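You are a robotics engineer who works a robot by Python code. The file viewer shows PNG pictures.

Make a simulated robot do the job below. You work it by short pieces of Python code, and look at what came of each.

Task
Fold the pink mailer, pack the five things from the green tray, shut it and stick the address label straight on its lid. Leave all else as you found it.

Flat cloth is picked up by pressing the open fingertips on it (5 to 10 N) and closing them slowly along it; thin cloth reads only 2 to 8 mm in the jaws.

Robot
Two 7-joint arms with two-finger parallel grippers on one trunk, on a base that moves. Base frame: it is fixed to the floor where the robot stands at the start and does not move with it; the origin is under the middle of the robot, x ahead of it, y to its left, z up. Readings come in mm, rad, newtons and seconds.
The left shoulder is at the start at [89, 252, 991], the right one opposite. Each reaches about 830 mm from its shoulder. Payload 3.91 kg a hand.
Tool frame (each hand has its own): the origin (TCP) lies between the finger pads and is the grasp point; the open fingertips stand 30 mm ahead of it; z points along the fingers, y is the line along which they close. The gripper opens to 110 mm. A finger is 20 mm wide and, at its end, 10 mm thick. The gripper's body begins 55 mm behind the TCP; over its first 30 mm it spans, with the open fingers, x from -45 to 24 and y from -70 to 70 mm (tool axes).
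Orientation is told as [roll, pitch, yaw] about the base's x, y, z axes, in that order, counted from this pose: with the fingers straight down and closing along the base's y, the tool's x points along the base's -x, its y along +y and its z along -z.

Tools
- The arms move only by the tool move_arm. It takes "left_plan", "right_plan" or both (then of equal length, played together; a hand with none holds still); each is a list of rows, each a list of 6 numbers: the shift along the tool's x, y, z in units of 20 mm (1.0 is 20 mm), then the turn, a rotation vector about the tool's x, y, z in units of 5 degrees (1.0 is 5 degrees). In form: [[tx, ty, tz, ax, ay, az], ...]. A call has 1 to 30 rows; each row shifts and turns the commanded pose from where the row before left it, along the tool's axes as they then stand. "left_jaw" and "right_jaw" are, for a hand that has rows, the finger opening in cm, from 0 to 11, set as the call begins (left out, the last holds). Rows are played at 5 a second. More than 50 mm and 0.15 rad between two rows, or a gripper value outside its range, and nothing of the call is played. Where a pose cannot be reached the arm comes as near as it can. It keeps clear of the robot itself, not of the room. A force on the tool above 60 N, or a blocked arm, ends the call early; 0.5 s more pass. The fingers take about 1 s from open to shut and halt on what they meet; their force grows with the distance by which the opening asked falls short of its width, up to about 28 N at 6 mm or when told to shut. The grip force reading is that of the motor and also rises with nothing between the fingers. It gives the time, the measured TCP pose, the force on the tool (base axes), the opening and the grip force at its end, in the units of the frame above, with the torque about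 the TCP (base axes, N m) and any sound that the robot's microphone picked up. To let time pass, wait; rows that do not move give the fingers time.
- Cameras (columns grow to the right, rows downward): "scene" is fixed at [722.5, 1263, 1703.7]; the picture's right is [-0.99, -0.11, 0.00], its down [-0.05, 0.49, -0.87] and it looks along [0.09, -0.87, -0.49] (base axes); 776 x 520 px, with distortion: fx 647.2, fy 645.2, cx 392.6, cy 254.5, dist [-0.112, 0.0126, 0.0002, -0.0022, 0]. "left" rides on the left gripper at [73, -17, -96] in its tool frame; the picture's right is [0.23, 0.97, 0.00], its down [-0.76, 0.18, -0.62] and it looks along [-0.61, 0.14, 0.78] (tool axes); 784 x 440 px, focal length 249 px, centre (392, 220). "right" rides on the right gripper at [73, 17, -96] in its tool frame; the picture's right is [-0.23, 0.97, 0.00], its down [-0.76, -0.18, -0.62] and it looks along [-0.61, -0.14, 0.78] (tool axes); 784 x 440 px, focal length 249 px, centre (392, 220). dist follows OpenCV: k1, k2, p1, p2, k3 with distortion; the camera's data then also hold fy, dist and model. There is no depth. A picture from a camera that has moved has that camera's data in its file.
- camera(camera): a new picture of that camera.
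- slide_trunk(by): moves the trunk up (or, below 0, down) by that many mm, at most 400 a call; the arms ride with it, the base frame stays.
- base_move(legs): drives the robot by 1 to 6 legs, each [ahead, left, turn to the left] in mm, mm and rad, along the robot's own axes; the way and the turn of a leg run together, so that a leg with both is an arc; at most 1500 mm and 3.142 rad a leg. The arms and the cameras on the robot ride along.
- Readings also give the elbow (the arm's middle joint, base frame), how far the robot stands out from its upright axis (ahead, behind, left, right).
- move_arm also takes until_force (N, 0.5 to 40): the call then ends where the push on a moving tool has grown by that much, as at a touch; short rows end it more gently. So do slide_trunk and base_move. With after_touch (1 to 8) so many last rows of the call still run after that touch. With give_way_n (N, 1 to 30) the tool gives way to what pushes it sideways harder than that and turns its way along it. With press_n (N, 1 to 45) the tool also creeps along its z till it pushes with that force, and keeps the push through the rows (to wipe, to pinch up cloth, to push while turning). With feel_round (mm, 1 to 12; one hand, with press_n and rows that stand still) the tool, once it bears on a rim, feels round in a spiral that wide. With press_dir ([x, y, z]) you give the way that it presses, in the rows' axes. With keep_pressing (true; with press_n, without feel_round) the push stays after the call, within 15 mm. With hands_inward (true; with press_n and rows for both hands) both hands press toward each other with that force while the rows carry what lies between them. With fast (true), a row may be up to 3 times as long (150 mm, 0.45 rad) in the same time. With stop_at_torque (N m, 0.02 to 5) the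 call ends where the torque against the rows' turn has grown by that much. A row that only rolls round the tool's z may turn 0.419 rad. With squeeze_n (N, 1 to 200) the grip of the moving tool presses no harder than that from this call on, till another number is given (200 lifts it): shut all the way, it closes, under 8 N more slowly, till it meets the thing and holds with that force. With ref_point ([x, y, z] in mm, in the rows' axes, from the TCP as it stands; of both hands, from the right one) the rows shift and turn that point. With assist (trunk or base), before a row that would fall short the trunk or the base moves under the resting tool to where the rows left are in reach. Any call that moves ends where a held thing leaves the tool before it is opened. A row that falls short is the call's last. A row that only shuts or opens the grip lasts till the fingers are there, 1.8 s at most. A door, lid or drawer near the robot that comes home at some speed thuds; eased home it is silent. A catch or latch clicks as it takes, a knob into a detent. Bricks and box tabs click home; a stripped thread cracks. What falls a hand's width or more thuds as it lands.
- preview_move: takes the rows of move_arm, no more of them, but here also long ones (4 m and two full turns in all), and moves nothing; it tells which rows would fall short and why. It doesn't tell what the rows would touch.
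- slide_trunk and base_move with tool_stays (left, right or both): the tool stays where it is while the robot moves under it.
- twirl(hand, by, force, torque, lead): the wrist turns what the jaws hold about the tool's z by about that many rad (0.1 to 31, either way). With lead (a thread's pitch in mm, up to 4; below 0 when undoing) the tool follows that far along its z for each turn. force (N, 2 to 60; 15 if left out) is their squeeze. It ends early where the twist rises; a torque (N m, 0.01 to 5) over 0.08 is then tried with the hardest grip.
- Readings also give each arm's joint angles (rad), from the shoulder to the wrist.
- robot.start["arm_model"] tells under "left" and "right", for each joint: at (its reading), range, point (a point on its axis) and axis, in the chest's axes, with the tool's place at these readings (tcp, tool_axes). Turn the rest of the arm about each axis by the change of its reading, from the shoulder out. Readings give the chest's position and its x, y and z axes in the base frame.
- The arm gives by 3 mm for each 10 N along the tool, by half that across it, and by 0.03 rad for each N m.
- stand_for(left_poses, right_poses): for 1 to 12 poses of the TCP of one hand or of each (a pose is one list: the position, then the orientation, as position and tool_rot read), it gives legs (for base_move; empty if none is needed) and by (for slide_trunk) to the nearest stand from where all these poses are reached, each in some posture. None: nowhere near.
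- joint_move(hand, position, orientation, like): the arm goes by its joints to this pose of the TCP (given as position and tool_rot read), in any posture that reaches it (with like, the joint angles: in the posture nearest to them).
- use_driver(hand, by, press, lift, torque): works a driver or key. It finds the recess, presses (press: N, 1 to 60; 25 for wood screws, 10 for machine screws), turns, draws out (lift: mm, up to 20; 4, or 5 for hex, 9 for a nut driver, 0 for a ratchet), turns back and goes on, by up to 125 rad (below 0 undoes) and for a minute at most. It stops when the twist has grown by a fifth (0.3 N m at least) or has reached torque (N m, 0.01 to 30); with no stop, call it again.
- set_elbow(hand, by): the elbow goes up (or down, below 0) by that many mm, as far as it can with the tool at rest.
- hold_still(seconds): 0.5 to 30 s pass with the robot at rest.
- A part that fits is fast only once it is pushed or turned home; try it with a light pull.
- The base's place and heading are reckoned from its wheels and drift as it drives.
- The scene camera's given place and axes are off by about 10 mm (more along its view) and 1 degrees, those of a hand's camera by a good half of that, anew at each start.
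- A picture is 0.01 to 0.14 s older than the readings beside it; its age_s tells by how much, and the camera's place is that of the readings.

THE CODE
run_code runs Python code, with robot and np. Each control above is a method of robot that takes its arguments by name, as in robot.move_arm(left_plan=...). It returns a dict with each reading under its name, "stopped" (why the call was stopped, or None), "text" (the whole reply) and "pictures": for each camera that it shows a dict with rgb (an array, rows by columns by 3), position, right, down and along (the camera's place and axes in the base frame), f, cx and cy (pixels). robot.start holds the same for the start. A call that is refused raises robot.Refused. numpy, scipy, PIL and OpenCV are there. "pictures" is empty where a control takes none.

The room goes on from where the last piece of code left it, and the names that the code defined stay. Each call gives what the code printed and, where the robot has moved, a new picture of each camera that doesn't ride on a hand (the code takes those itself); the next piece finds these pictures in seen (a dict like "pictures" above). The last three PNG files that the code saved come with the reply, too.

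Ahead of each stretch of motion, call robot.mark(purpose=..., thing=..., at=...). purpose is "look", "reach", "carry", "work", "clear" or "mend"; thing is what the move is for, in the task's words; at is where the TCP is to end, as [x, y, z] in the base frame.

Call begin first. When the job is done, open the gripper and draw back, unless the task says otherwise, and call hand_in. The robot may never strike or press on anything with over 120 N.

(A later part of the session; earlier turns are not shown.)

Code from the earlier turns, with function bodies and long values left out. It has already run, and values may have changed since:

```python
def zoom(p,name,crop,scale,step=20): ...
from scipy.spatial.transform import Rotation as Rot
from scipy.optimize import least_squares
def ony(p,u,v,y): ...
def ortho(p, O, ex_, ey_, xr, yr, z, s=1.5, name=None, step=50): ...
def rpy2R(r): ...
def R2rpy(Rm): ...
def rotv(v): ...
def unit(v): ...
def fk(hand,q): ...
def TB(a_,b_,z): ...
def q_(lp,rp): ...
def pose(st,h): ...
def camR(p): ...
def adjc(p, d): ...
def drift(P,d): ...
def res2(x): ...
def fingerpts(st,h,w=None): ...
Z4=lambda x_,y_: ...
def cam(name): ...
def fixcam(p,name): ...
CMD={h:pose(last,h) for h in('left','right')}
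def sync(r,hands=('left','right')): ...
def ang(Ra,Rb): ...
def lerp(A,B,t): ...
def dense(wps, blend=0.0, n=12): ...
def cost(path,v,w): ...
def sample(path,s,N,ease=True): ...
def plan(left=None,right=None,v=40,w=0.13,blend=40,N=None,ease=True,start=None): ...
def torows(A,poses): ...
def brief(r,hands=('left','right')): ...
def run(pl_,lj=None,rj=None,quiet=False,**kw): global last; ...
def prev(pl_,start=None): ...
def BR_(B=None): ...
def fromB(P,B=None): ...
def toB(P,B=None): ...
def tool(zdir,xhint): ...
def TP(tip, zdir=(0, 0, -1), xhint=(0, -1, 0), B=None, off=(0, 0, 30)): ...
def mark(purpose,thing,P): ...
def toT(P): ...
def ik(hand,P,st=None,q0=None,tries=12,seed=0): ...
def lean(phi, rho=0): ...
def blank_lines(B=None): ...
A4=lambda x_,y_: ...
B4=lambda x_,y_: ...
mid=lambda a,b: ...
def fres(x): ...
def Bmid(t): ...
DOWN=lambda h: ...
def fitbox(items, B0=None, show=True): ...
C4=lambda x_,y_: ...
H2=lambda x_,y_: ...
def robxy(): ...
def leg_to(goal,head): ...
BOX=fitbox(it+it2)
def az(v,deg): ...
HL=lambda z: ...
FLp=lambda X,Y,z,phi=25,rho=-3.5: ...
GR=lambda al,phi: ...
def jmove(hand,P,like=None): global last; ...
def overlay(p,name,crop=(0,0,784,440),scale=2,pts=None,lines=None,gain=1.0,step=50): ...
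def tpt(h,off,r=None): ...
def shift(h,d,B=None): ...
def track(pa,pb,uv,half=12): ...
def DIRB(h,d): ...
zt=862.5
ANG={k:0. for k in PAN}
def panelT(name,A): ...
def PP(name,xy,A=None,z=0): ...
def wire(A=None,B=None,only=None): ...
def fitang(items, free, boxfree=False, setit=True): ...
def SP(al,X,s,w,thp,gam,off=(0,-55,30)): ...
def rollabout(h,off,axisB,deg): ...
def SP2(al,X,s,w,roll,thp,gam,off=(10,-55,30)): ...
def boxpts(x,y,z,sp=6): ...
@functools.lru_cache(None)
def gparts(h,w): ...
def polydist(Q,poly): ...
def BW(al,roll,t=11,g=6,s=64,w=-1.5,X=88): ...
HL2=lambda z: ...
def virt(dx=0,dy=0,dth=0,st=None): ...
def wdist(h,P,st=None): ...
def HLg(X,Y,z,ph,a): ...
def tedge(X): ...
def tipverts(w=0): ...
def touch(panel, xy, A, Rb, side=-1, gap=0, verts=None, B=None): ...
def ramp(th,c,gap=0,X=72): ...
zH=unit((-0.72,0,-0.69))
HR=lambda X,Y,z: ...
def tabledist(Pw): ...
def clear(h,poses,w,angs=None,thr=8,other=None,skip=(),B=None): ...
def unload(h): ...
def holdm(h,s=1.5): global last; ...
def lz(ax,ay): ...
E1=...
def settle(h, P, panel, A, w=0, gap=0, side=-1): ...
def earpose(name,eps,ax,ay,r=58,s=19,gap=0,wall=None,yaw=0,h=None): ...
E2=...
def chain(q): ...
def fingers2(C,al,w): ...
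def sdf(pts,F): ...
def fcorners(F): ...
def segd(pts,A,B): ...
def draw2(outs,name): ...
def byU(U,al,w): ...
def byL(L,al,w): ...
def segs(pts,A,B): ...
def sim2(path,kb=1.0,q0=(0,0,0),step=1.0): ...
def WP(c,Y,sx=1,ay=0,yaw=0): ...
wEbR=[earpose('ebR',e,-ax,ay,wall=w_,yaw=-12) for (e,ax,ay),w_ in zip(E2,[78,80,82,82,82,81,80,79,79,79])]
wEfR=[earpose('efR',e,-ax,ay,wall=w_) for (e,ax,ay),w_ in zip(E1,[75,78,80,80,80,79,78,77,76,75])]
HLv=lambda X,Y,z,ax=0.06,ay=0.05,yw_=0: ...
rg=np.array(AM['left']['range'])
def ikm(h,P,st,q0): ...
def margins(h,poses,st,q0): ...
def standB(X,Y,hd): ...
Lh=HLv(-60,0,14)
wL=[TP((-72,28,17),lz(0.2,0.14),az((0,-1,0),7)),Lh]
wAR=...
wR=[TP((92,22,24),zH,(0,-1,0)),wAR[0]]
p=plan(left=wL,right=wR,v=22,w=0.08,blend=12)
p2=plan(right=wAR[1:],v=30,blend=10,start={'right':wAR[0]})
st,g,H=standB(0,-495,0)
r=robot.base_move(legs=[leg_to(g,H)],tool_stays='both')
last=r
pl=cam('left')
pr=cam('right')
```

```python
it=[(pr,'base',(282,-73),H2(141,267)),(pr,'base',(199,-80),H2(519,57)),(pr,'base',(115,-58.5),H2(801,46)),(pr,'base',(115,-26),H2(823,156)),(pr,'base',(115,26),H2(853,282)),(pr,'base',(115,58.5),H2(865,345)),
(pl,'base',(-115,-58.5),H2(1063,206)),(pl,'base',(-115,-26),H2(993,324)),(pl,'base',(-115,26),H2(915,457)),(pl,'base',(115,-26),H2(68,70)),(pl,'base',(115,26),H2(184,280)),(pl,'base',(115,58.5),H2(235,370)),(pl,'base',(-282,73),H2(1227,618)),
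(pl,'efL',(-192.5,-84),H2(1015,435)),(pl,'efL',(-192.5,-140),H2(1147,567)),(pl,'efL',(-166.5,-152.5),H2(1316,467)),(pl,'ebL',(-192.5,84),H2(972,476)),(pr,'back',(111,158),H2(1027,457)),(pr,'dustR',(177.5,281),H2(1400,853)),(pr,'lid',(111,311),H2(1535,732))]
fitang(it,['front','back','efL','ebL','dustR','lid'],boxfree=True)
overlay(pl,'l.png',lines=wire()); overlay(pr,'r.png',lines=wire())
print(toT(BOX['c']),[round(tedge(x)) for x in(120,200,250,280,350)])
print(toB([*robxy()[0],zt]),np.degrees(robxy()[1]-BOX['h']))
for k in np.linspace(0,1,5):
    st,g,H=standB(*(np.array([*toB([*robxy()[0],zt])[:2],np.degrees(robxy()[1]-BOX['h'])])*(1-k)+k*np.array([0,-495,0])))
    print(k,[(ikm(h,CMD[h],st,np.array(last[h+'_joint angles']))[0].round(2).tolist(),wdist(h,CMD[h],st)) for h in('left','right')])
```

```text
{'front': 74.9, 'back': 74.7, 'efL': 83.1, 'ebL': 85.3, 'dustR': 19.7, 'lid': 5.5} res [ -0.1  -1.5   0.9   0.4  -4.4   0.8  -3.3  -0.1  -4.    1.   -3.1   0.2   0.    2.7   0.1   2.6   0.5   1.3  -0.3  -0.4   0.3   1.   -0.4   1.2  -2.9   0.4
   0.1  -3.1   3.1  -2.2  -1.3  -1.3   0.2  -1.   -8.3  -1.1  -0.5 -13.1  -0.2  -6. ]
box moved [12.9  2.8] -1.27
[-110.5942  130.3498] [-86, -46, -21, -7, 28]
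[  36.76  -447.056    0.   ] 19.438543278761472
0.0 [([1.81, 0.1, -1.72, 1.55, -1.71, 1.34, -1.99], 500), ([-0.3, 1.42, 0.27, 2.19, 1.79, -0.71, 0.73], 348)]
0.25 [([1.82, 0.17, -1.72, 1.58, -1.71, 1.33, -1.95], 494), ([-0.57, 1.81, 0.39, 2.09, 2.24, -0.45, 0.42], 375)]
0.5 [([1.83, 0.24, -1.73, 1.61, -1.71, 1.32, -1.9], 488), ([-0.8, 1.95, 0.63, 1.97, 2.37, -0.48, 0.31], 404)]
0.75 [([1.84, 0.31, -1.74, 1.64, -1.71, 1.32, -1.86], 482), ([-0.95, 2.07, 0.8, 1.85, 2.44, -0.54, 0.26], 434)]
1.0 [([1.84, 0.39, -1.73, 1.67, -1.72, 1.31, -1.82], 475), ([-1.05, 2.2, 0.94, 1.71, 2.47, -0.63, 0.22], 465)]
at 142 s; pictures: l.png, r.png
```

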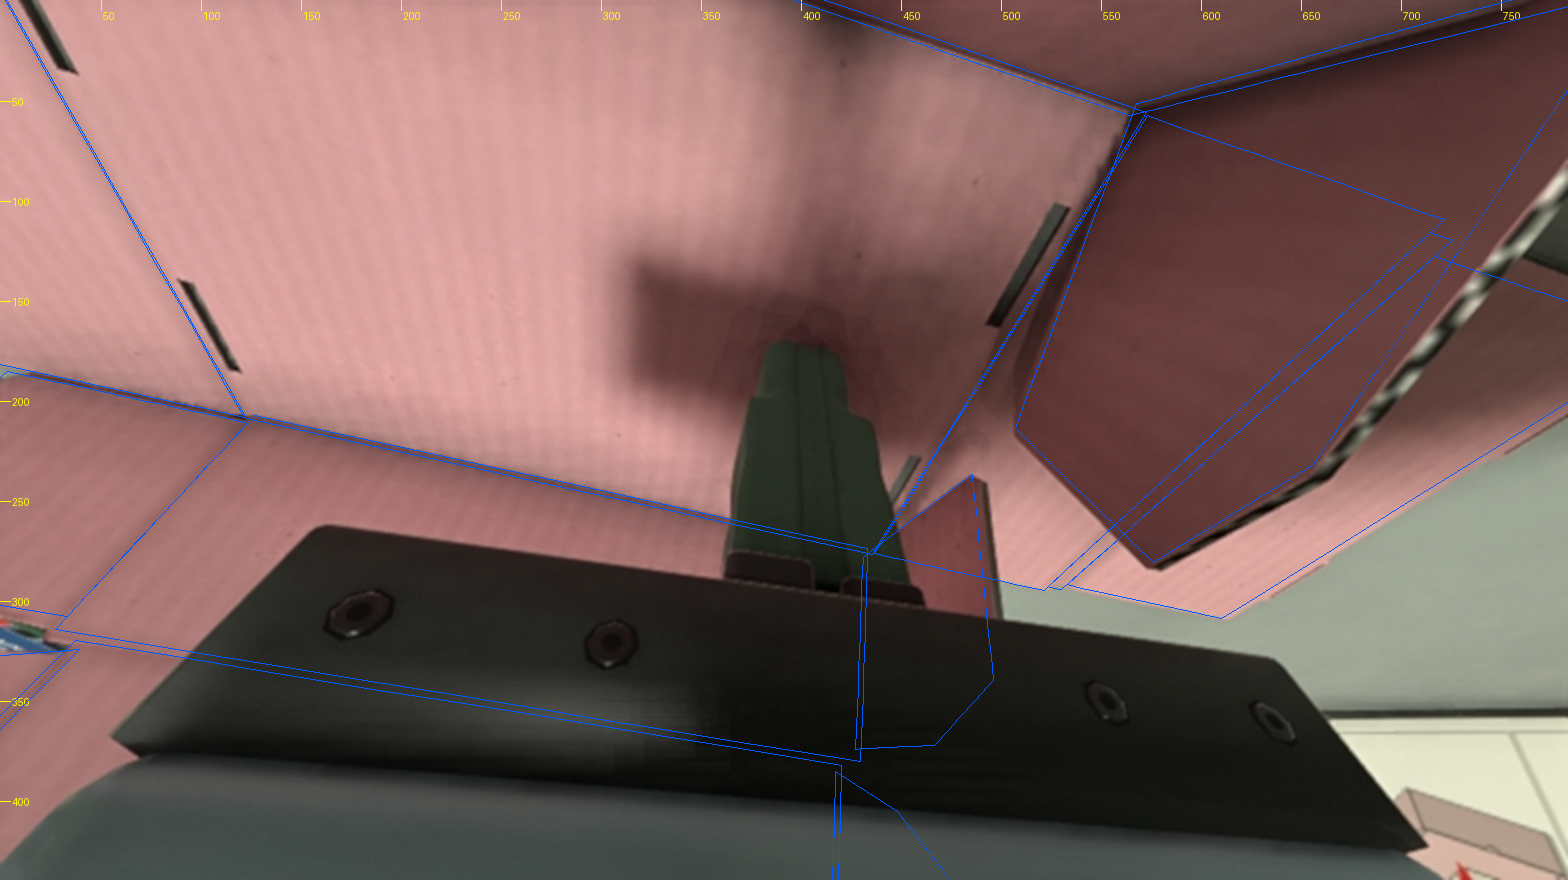

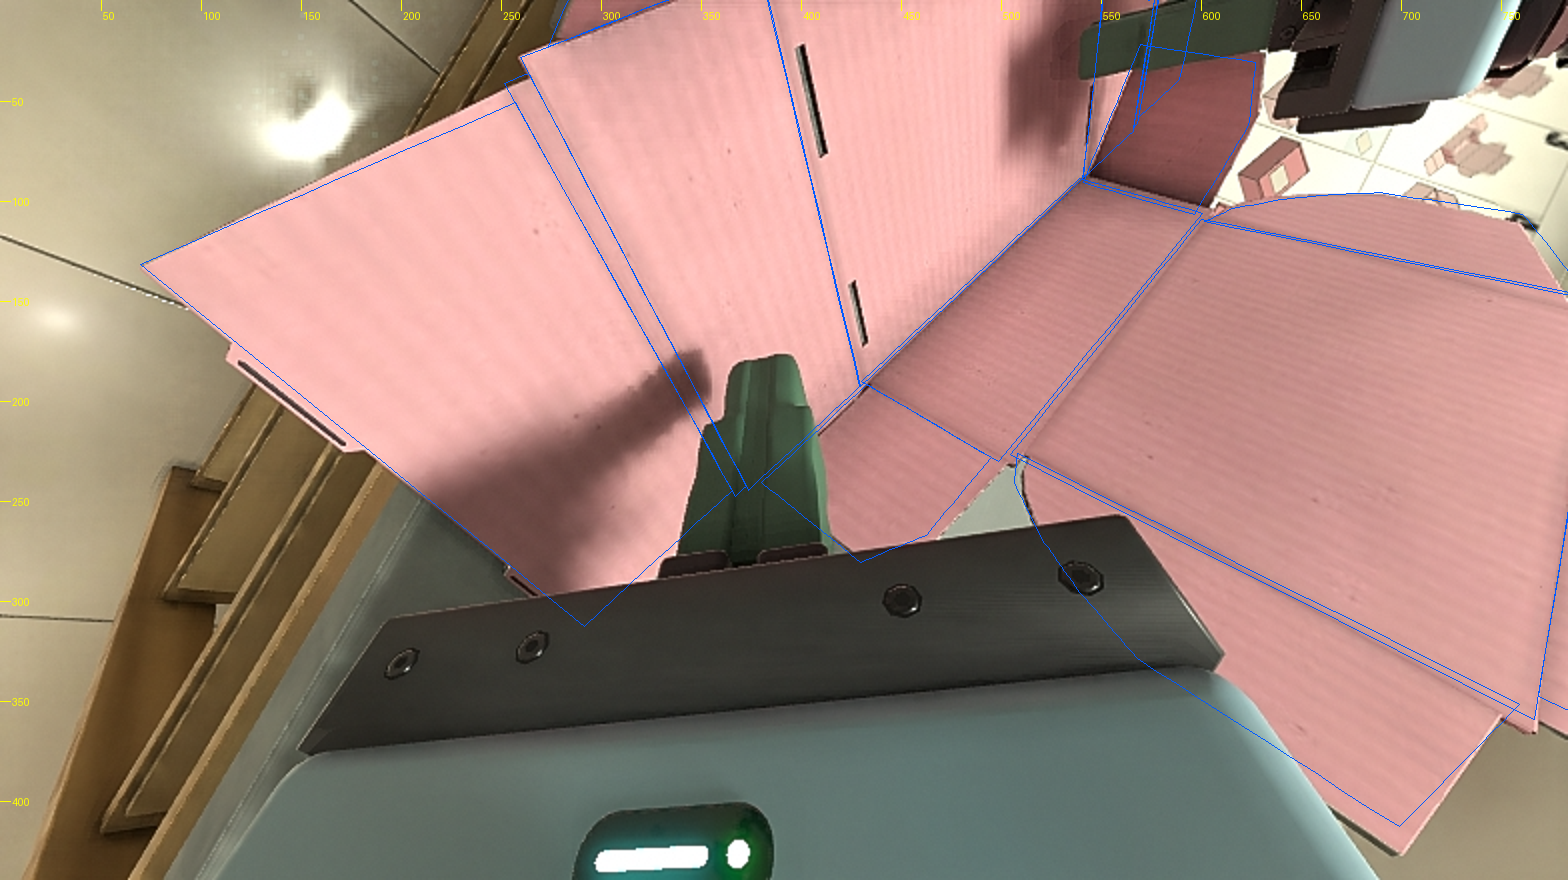

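```python
ANG.update(back=76.5,lid=3.0)
st,g,H=standB(0,-495,0); lg=leg_to(g,H); print(lg)
# where the right hand rides
p0,h0=robxy(); ride=[]
for k in np.linspace(0,1,9):
    th=lg[2]*k; V=np.eye(2) if abs(th)<1e-6 else np.array([[np.sin(th)/th,-(1-np.cos(th))/th],[(1-np.cos(th))/th,np.sin(th)/th]])
    d=rotv([0,0,h0])[:2,:2]@(V@np.array(lg[:2])*k); Rz=rotv([0,0,th]); c0=np.array([*p0,0])
    ride.append((c0+np.array([*d,0])+Rz@(CMD['right'][0]-c0),Rz@CMD['right'][1]))
print([toB(P[0]+30*P[1][:,2]).round().tolist() for P in ride[::2]]); clear('right',ride,0,thr=20)
```

```text
[-41.24755849387454, 44.53967927388004, -0.3392665820058016]
[[193.0, 11.0, 36.0], [224.0, -17.0, 36.0], [252.0, -48.0, 36.0], [277.0, -80.0, 36.0], [300.0, -115.0, 36.0]]
   right clear | n 9
at 142 s; pictures: none, as the robot has not moved
```

```python
mark('reach','pink mailer: front-right ear',ride[-1])
r=robot.base_move(legs=[lg],tool_stays='left'); last=r; sync(r); brief(r); print(r['robot x, y, heading'],toB([*robxy()[0],zt]),np.degrees(robxy()[1]-BOX['h']))
print(r['right_joint angles'],r['left_joint angles'])
pl=cam('left'); overlay(pl,'l.png',lines=wire())
pr=cam('right'); overlay(pr,'r.png',lines=wire())
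```

```text
t 145.1 stopped: None
  left tip(box) [-63.   -1.9  14.5] err [0. 0. 0.] 0.0 F(box) [-0.1 -0.6  0.1] T [-0.03  0.03 -0.01] w 0.1 19.8
  right tip(box) [ 298.6 -114.1   34.8] err [0. 0. 0.] 0.0 F(box) [-0.2  0.1 -0.5] T [0.   0.   0.04] w 0.0 21.4
[381.1, 506.4, -0.872] [  -7.4349 -492.2424    0.    ] 0.30175292139197857
[-0.297, 1.426, 0.269, 2.19, 1.787, -0.707, 0.73] [1.789, 0.394, -1.663, 1.658, -1.752, 1.367, -1.84]
at 145 s; pictures: scene, l.png, r.png
```

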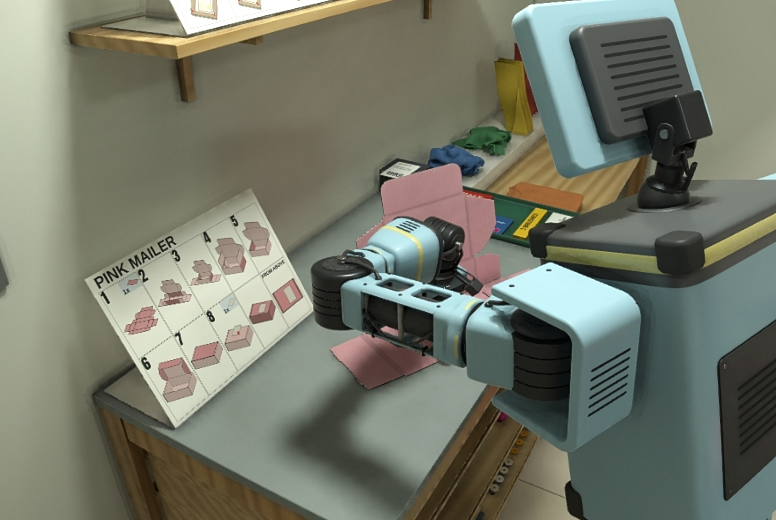

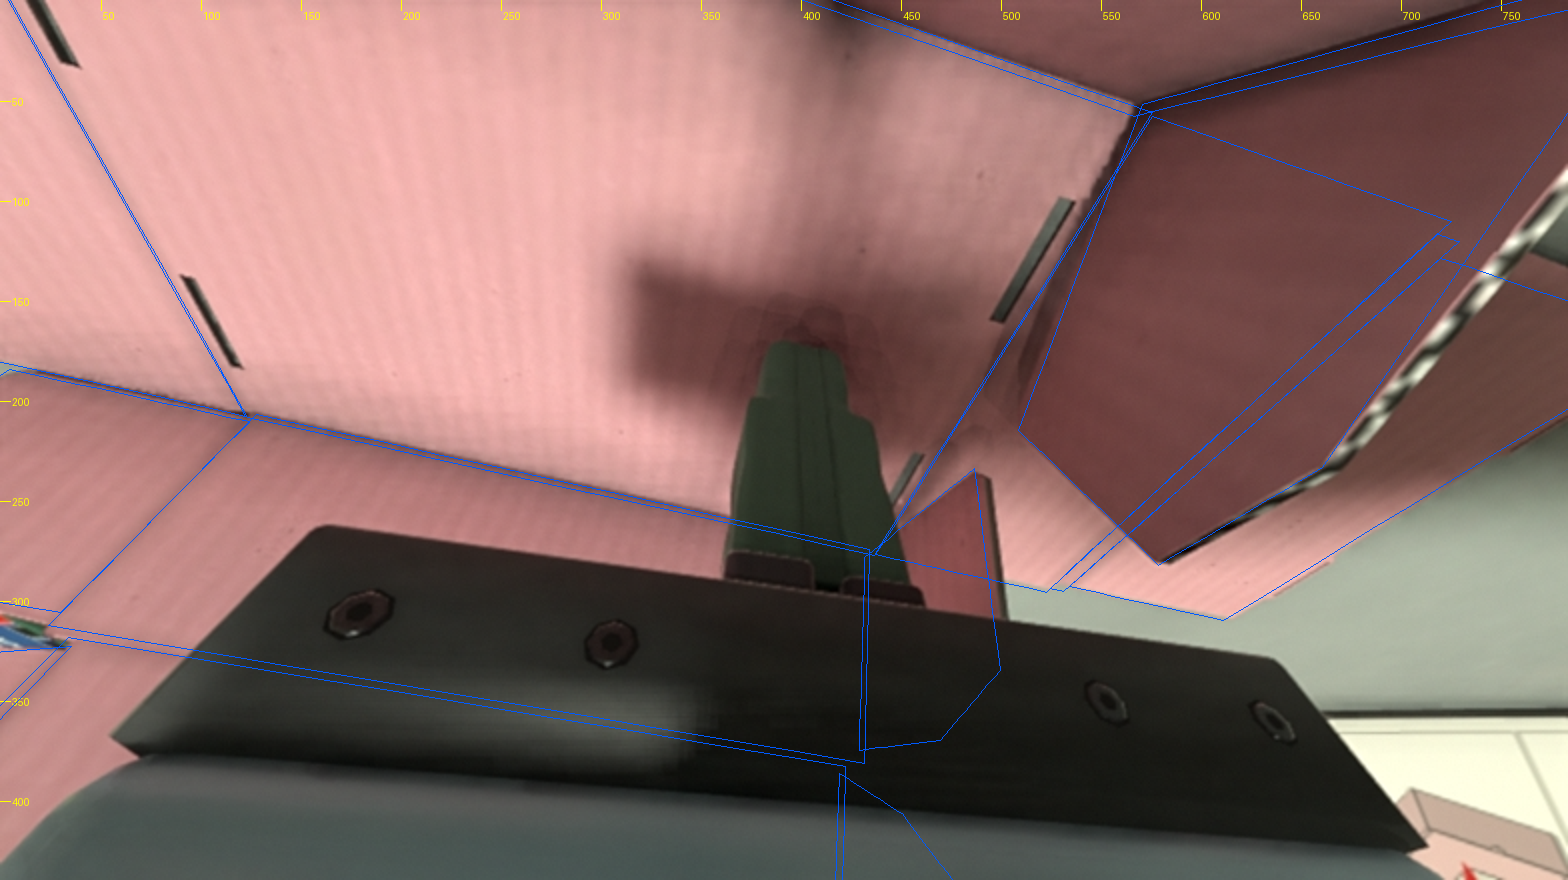

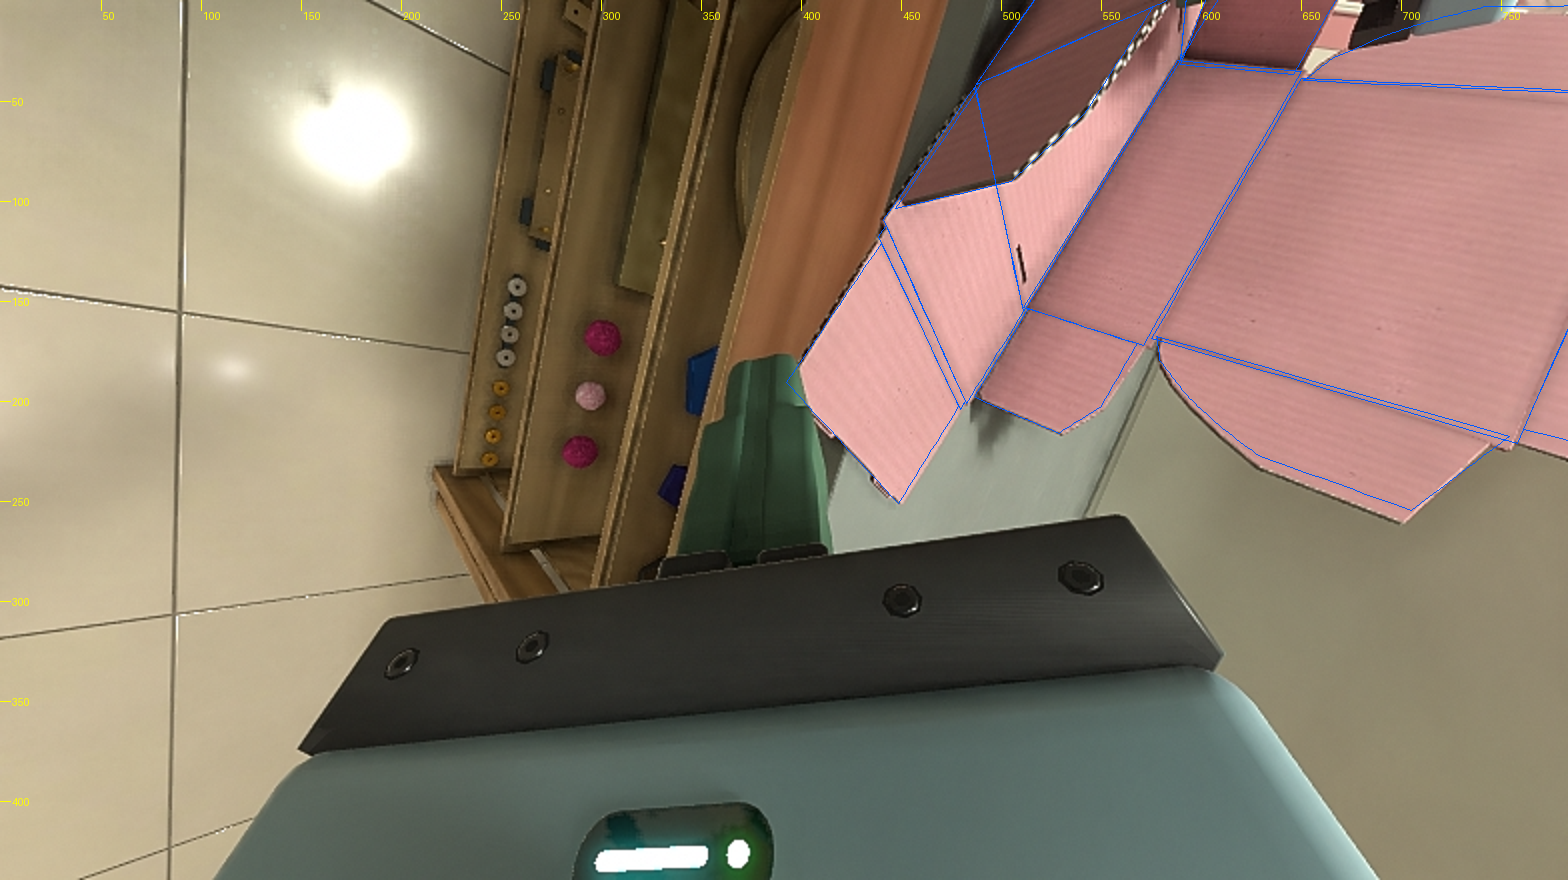

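```python
wf=[75,78,80,80,80,79,78,77,76,75]
wEfR=[earpose('efR',e,-ax,ay,wall=w_) for (e,ax,ay),w_ in zip(E1,wf)]
A0=earpose('efR',0,-0.5,0.42,gap=7,wall=75)
Lh=shift('left',(0,0,-13.2))
p=plan(left=[Lh],right=[TP((235,-122,26),lz(-0.7,0.25),az((0,-1,0),-10)),A0],v=30,w=0.1,blend=20)
clear('right',p['right'],0,thr=10); prev(p)
pb=plan(right=wEfR,v=13,w=0.1,blend=4,start={'right':A0})
clear('right',wEfR,0,angs=[{'efR':e[0],'front':w_} for e,w_ in zip(E1,wf)],other=('left',Lh,0),skip=('efR',))
prev({'right':p['right']+pb['right']})
```

```text
right f+tip/efR 7.0 [5-6]; f+/efR 8.6 [5-6]; f-tip/efR 8.1 [6-6] | n 7
7 rows: every row is in reach
   right clear | n 10
22 rows: every row is in reach
at 145 s; pictures: scene
```

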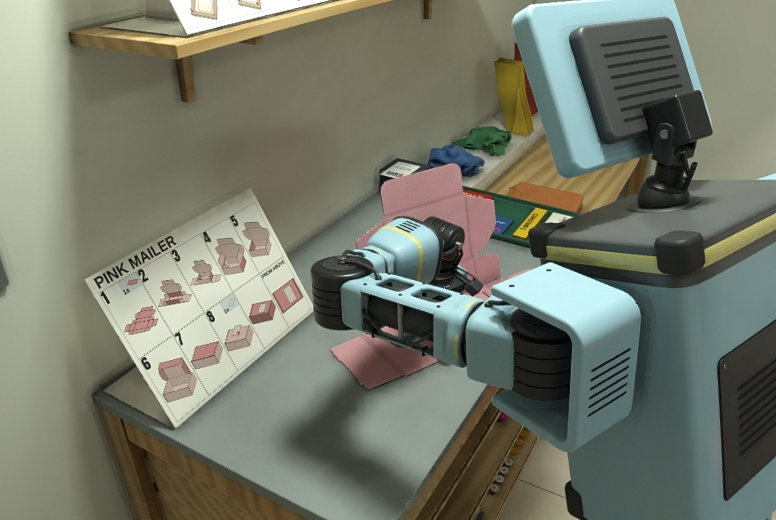

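```python
mark('reach','pink mailer: front-right ear',A0)
r=run(p,quiet=True)
mark('work','pink mailer: hold the base down',Lh)
r=run({'left':[CMD['left']]*4},press_n=22,press_dir=DOWN('left'),keep_pressing=True)
if abs(r['left_contact_force'][2])>12:
    mark('work','pink mailer: front-right ear',wEfR[-1])
    r=run(pb)
    F=holdm('right',2.5)
ANG['efR']=155
pl=cam('left'); overlay(pl,'l.png',lines=wire())
pr=cam('right'); overlay(pr,'r.png',lines=wire())
```

```text
t 148.1 stopped: None
  left tip(box) [-63.8  -2.7  -0.7] err [0. 0. 0.] 0.0 F(box) [-3.2 -2.3 23.2] T [-0.25  0.13  0.  ] w 0.1 19.7
  right tip(box) [ 180.4 -105.9    8.5] err [-1.5 -2.8  1. ] 0.004 F(box) [-0.3 -0.9  0. ] T [-0.02  0.03  0.01] w 0.0 21.4
  > left_mean force: [0.6, 2.33, 15.42]
  > right_mean force: [-0.03, -0.11, -0.11]
  > left joints allow a turn about the tool's z of: [1.047, -5.236]
t 152.0 stopped: None
  left tip(box) [-63.6  -2.5  -0.7] err [0.2 0.2 0. ] 0.002 F(box) [-2.9 -3.6 21.8] T [-0.25  0.14 -0.02] w 0.1 19.8
  right tip(box) [ 76.5 -48.5  21. ] err [2.2 1.4 2.6] 0.022 F(box) [-0.4  1.1  0.2] T [-0.02  0.03 -0.04] w 0.0 22.2
  > right hand out of reach, approached as far as the arm can: row 15 (row 15: joint 1, 2 at its end (1 is at the shoulder); short by 4.0 mm and 0.017 rad)
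  > right joints allow a turn about the tool's z of: [1.92, -3.84]
154.5 [-0.15  0.67  0.37]
at 155 s; pictures: scene, l.png, r.png
```

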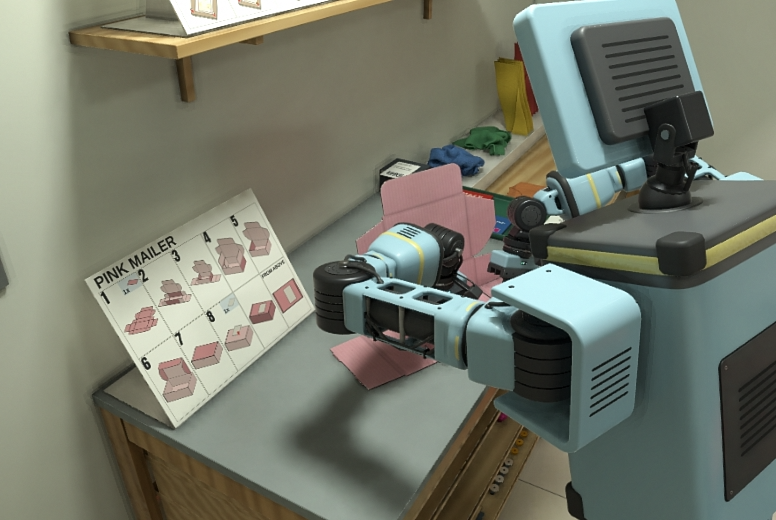

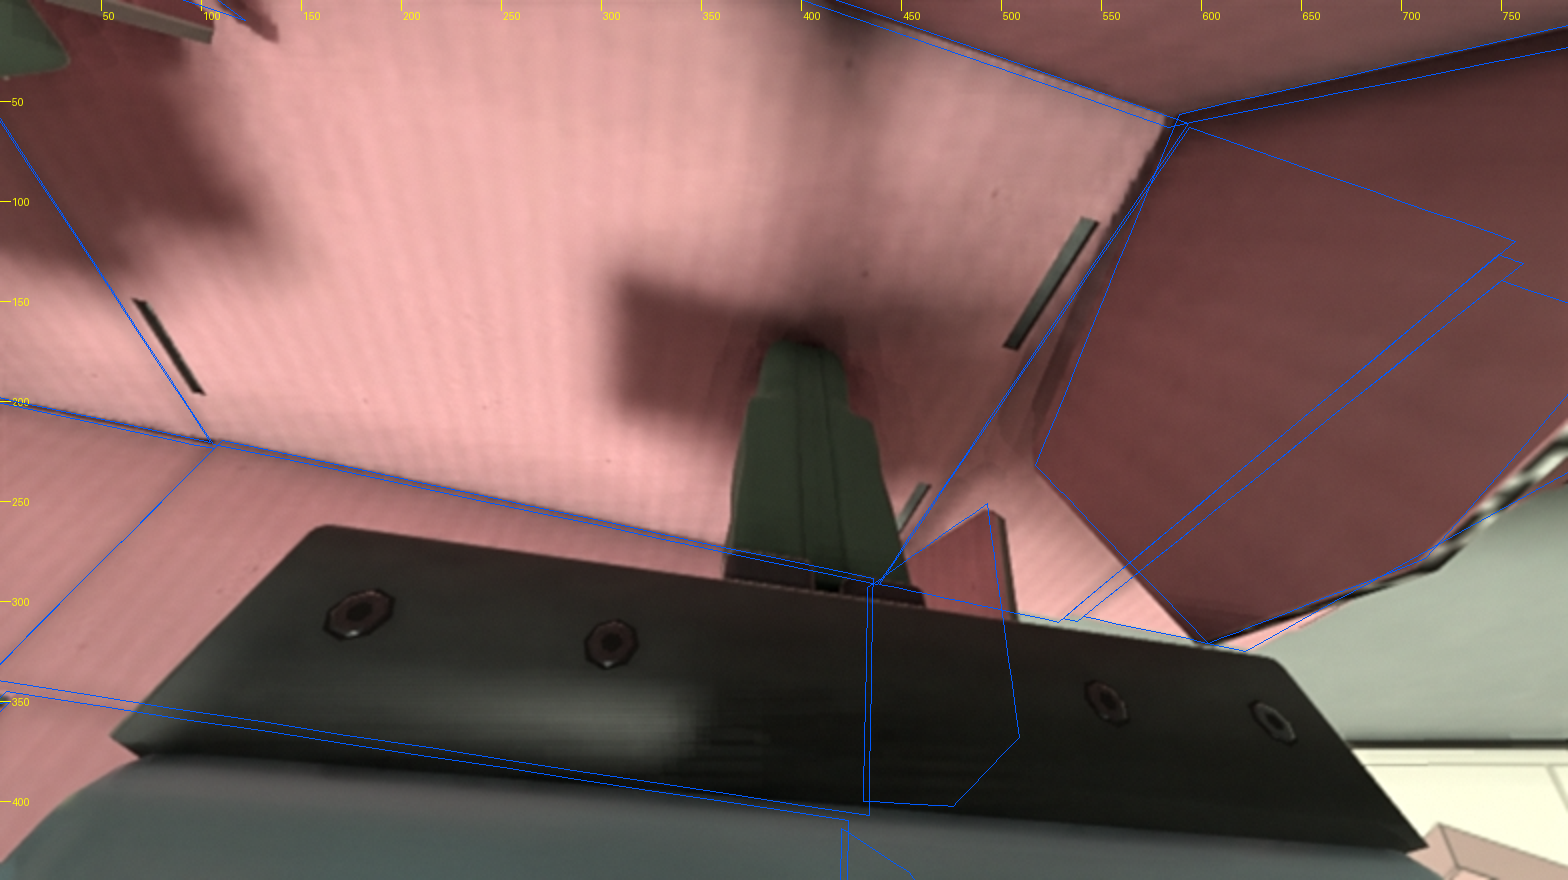

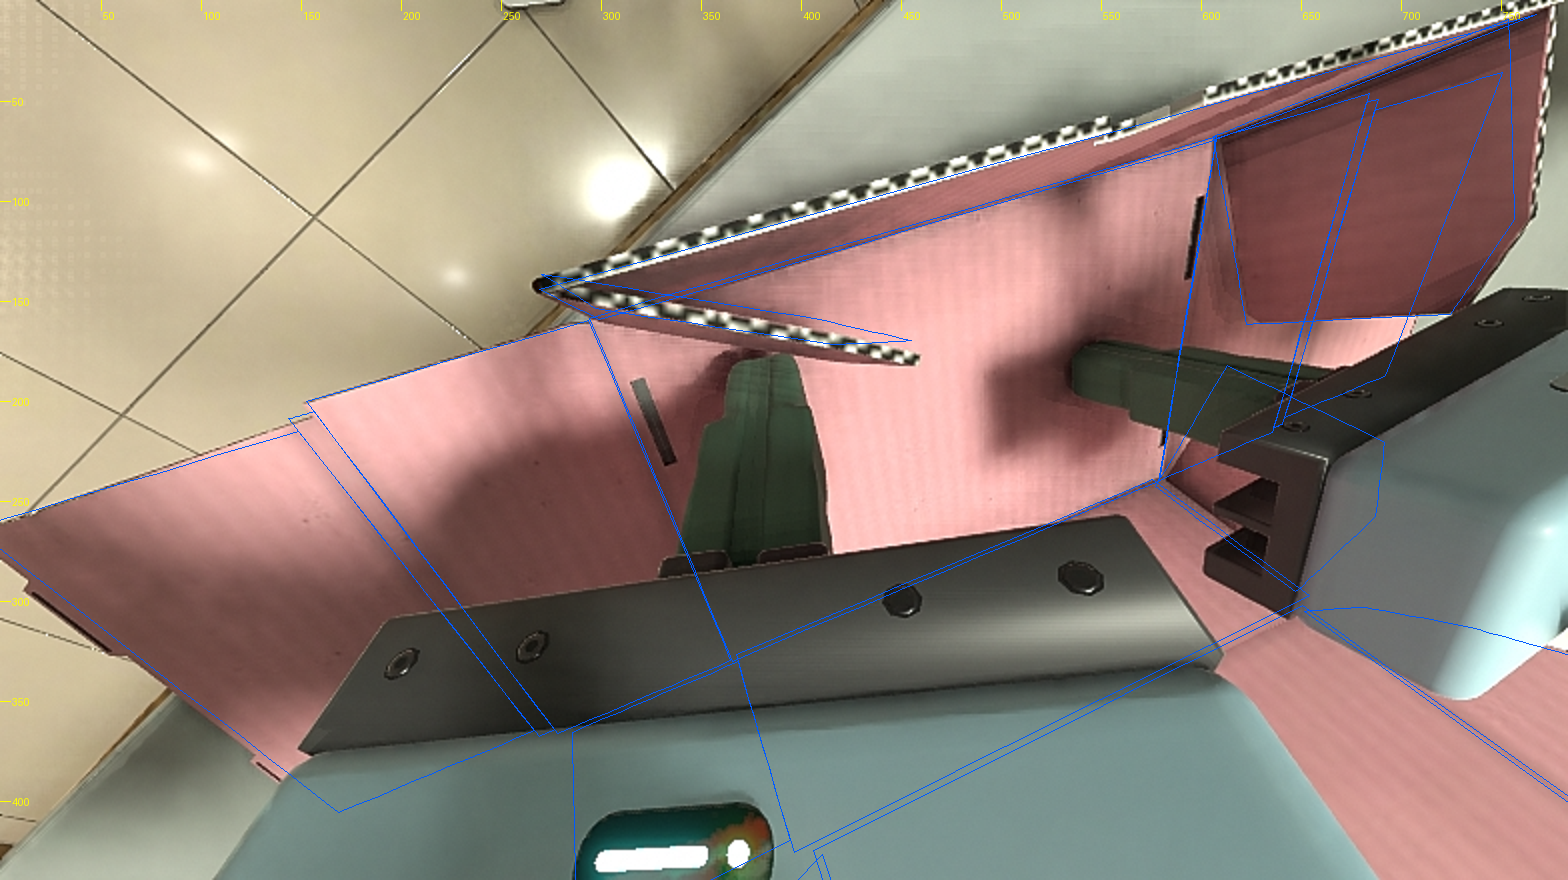

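```python
print(last['right_joint angles'],toB(last['right_elbow']).round(),last['right_elbow'])
P=pose(last,'right')
for q,e in sorted(ik('right',P,tries=40,seed=1),key=lambda s:-s[1][2]):
    print(q.round(2),toB(e).round(),np.minimum(q-rg[:,0],rg[:,1]-q).min().round(2))
```

```text
[-1.159, 2.557, 1.187, 1.763, 1.89, -0.977, 0.993] [ 407. -149.  332.] [281.8, -22.0, 1195.0]
[ 2.32  0.37 -2.45  1.76  2.4  -0.65  0.7 ] [ 346. -141.  427.] 0.12
[-1.13  2.57  1.15  1.76  1.92 -0.96  0.98] [ 403. -149.  339.] 0.0
[-1.13  2.57  1.15  1.76  1.92 -0.96  0.98] [ 403. -149.  339.] 0.0
[-1.13  2.57  1.16  1.76 -1.23  0.96 -2.16] [ 403. -149.  338.] 0.0
[-1.14  2.56  1.16  1.76  1.91 -0.96  0.98] [ 403. -149.  338.] 0.0
[-1.14  2.56  1.17  1.76 -1.24  0.97 -2.15] [ 404. -150.  336.] 0.0
[-1.15  2.56  1.18  1.76  1.9  -0.97  0.99] [ 405. -150.  334.] 0.0
[-1.15  2.56  1.18  1.76  1.9  -0.98  0.99] [ 404. -150.  334.] 0.0
[ 1.97  0.59 -1.94  1.76  1.88 -0.99  1.  ] [ 406. -151.  329.] 0.63
[ 1.77  0.63 -1.67  1.76  1.72 -1.17  1.04] [ 416. -161.  280.] 0.75
[ 1.64  0.63 -1.5   1.76  1.63 -1.28  1.06] [ 416. -168.  249.] 0.73
[ 1.61  0.62 -1.45  1.76 -1.53  1.31 -2.09] [ 415. -170.  241.] 0.69
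[ 1.58  0.62 -1.42  1.76 -1.55  1.33 -2.08] [ 415. -172.  234.] 0.67
[ 1.44  0.6  -1.23  1.76 -1.65  1.46 -2.09] [ 408. -182.  200.] 0.55
[ 1.41  0.58 -1.19  1.76  1.47 -1.49  1.05] [ 405. -184.  192.] 0.51
[ 1.28  0.53 -1.    1.76  1.37 -1.63  1.03] [ 390. -196.  158.] 0.38
[ 1.11  0.4  -0.75  1.76  1.2  -1.83  0.97] [ 355. -214.  113.] 0.18
[ 1.09  0.38 -0.72  1.76 -1.97  1.86 -2.18] [ 350. -217.  107.] 0.15
[ 1.01  0.28 -0.58  1.76  1.05 -1.98  0.9 ] [ 322. -228.   85.] 0.03
at 155 s; pictures: none, as the robot has not moved
```

```python
def fkw(h,q,st=None):
    st=st or last; Cc=np.array(st['chest axes']).T; cp=np.array(st['chest position']); a_,Rm,js=fk(h,q); return (Cc@a_+cp,Cc@Rm),Cc@js[3]+cp
print('elbow at j2=pi/2',toB(fkw('right',[0,np.pi/2,0,2,0,0,0])[1]).round())
S1=TP((275,-75,75),lz(-0.95,0.25),az((0,-1,0),-12))
back=wEfR[8:3:-1]+[earpose('efR',66,-0.5,0.18,wall=76),TP((215,-45,45),lz(-0.7,0.2),az((0,-1,0),-6)),S1]
q=np.array(last['right_joint angles'])
def follow(h,poses,q,st=None):
    st=st or last; Cc=np.array(st['chest axes']).T; cp=np.array(st['chest position']); out=[]
    for P in poses:
        p_=Cc.T@(P[0]-cp); Rt=Cc.T@P[1]; q0=q.copy()
        def f(x):
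            a_,Rm,_=fk(h,x); return np.concatenate([(a_-p_),200*Rot.from_matrix(Rm.T@Rt).as_rotvec(),0.5*(x-q0)])
        q=least_squares(f,np.clip(q,rg[:,0]+1e-3,rg[:,1]-1e-3),bounds=(rg[:,0],rg[:,1])).x; out.append(q)
    return out
pk=plan(right=back,v=22,w=0.1,blend=8); qs=follow('right',pk['right'],q); print(qs[-1].round(2),toB(fkw('right',qs[-1])[1]).round())
S2=TP((255,90,70),lz(-1.1,0.22),az((0,-1,0),-12))
for q2,e in sorted(ik('right',S2,q0=[1.4,0.7,-1.2,1.3,1.5,-1.2,1],tries=25,seed=1),key=lambda s:-s[1][2]):
    if q2[4]>0 and q2[0]>0:
        tp=[toB(fkw('right',qs[-1]+(q2-qs[-1])*k)[0][0]).round().tolist() for k in(0.25,0.5,0.75)]
        print(q2.round(2),toB(e).round(),tp)
```

```text
elbow at j2=pi/2 [ 579. -414.  318.]
[-1.15  1.7   1.2   2.04  2.13 -0.77  0.46] [ 572. -370.  322.]
[ 2.21 -0.08  2.44  1.32  1.57  1.52  2.22] [ 239. -118.  398.] [[595.0, -132.0, 615.0], [818.0, -653.0, 421.0], [670.0, -401.0, -129.0]]
[ 2.12  0.86 -2.27  1.32  2.86 -0.85 -0.06] [ 483. -210.  354.] [[396.0, -79.0, 73.0], [355.0, -52.0, 26.0], [252.0, 7.0, 24.0]]
[ 1.8   0.95 -1.71  1.32  2.42 -0.97  0.2 ] [ 499. -229.  296.] [[408.0, -69.0, 85.0], [407.0, -46.0, 45.0], [321.0, 15.0, 37.0]]
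[ 1.68  0.96 -1.51  1.32  2.29 -1.02  0.27] [ 500. -233.  276.] [[412.0, -67.0, 89.0], [421.0, -46.0, 51.0], [339.0, 15.0, 40.0]]
[ 1.32  0.87 -0.91  1.32  1.92 -1.24  0.41] [ 485. -243.  210.] [[427.0, -65.0, 100.0], [460.0, -52.0, 65.0], [386.0, 9.0, 44.0]]
[ 1.07  0.2   0.28  1.33  0.91 -1.99  0.29] [ 319. -212.  100.] [[505.0, -80.0, 138.0], [583.0, -111.0, 78.0], [484.0, -35.0, 8.0]]
at 155 s; pictures: none, as the robot has not moved
```

```python
S1=TP((275,-70,85),lz(-0.95,0.25),az((0,-1,0),-12))
back=wEfR[8:3:-1]+[earpose('efR',66,-0.5,0.18,wall=76),TP((215,-45,45),lz(-0.7,0.2),az((0,-1,0),-6)),S1]
pk=plan(right=back,v=24,w=0.1,blend=8); qs=follow('right',pk['right'],q); print(qs[-1].round(2)); prev(pk)
clear('right',pk['right'],0,angs=[{'efR':87}]*len(pk['right']),skip=('efR',),other=('left',CMD['left'],0))
S2=TP((262,70,85),lz(-1.1,0.22),az((0,-1,0),-12))
q2,e=ikm('right',S2,last,np.array([1.5,0.9,-1.2,1.3,2.1,-1.1,0.35])); print(q2.round(2),e)
jp=[fkw('right',qs[-1]+(q2-qs[-1])*k)[0] for k in np.linspace(0,1,11)]
print([toB(P[0]+30*P[1][:,2]).round().tolist() for P in jp]); clear('right',jp,0,thr=30,angs=[{'efR':87}]*11)
wb=[76.5,78,80,81,81,80,79,78,78,78]
wEbR=[earpose('ebR',e,-ax,ay,wall=w_,yaw=-12) for (e,ax,ay),w_ in zip(E2,wb)]
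wAR=[TP((240,105,40),lz(-1.1,0.22),az((0,-1,0),-12)),TP((222,118,24),lz(-1.1,0.22),az((0,-1,0),-12)),earpose('ebR',0,-1.1,0.22,gap=5,wall=76.5,yaw=-12)]
pa=plan(right=wAR,v=28,blend=10,start={'right':S2}); clear('right',pa['right'],0)
clear('right',wEbR,0,angs=[{'ebR':e[0],'back':w_,'efR':87} for e,w_ in zip(E2,wb)],other=('left',CMD['left'],0),skip=('ebR',))
print([np.round(x,2).tolist() for x in follow('right',pa['right']+wEbR,q2)[::3]])
```

```text
[-1.15  1.71  1.23  2.03  2.13 -0.79  0.48]
12 rows: every row is in reach
   right clear | n 12
[ 1.49  1.01 -1.2   1.43  2.11 -1.11  0.39] 0.00013130648350782043
[[275.0, -70.0, 85.0], [328.0, -59.0, 88.0], [372.0, -54.0, 88.0], [402.0, -51.0, 82.0], [414.0, -46.0, 72.0], [409.0, -36.0, 61.0], [389.0, -20.0, 51.0], [358.0, 1.0, 48.0], [322.0, 25.0, 53.0], [288.0, 48.0, 65.0], [262.0, 70.0, 85.0]]
   right clear | n 11
   right f+/ebR 5.0 [5-5]; f-tip/table 4.9 [5-5] | n 6
   right f-tip/table 6.1 [0-1]; f-tip/outR 4.7 [1-1]; body/dustR 0.0 [3-4] | n 10
[[1.48, 0.98, -1.21, 1.39, 2.11, -1.11, 0.37], [1.46, 0.77, -1.23, 1.16, 2.08, -1.07, 0.29], [1.44, 0.76, -1.26, 1.25, 2.03, -0.98, 0.37], [1.5, 0.88, -1.38, 1.61, 1.78, -0.91, 0.75], [1.64, 0.74, -1.5, 1.82, 1.35, -1.06, 1.31], [1.66, 0.59, -1.53, 1.7, 1.27, -1.09, 1.37]]
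at 155 s; pictures: scene
```

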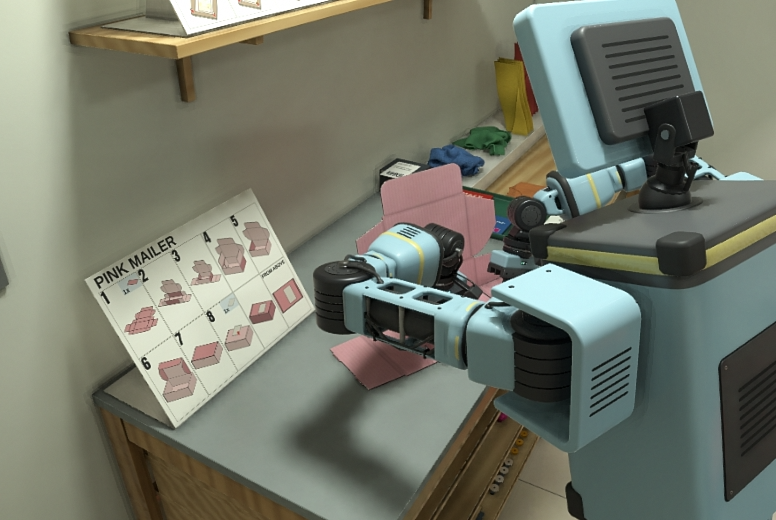

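```python
mark('clear','pink mailer: front-right ear',S1)
r=run(pk)
print(r['right_joint angles'])
ANG['efR']=86
mark('mend','right arm posture, on the way to the back-right ear',S2)
r=jmove('right',S2,like=q2); brief(r); print(r['right_joint angles'],toB(r['right_elbow']).round())
pl=cam('left'); overlay(pl,'l.png',lines=wire())
pr=cam('right'); overlay(pr,'r.png',lines=wire())
```

```text
t 157.4 stopped: None
  left tip(box) [-63.6  -2.5  -0.7] err [0.2 0.2 0. ] 0.003 F(box) [-3.4 -2.2 22.7] T [-0.22  0.14 -0.04] w 0.1 19.6
  right tip(box) [277.9 -71.8  85.3] err [ 3.  -2.   0.2] 0.01 F(box) [-0.4 -0.3  0.3] T [0.01 0.02 0.01] w 0.0 22.0
  > right joints allow a turn about the tool's z of: [3.142, -3.491]
[-0.846, 1.73, 0.876, 2.032, 2.199, -0.733, 0.417]
t 162.8 stopped: None
  left tip(box) [-63.5  -2.5  -0.7] err [0.3 0.2 0. ] 0.001 F(box) [-3.5 -2.4 21.5] T [-0.24  0.11 -0.04] w 0.1 20.0
  right tip(box) [262.4  68.9  85.1] err [0. 0. 0.] 0.0 F(box) [-0.5  0.  -0.6] T [ 0.02 -0.03 -0.02] w 0.0 22.0
[1.429, 0.995, -1.112, 1.429, 2.066, -1.141, 0.403] [ 512. -259.  240.]
at 163 s; pictures: scene, l.png, r.png
```

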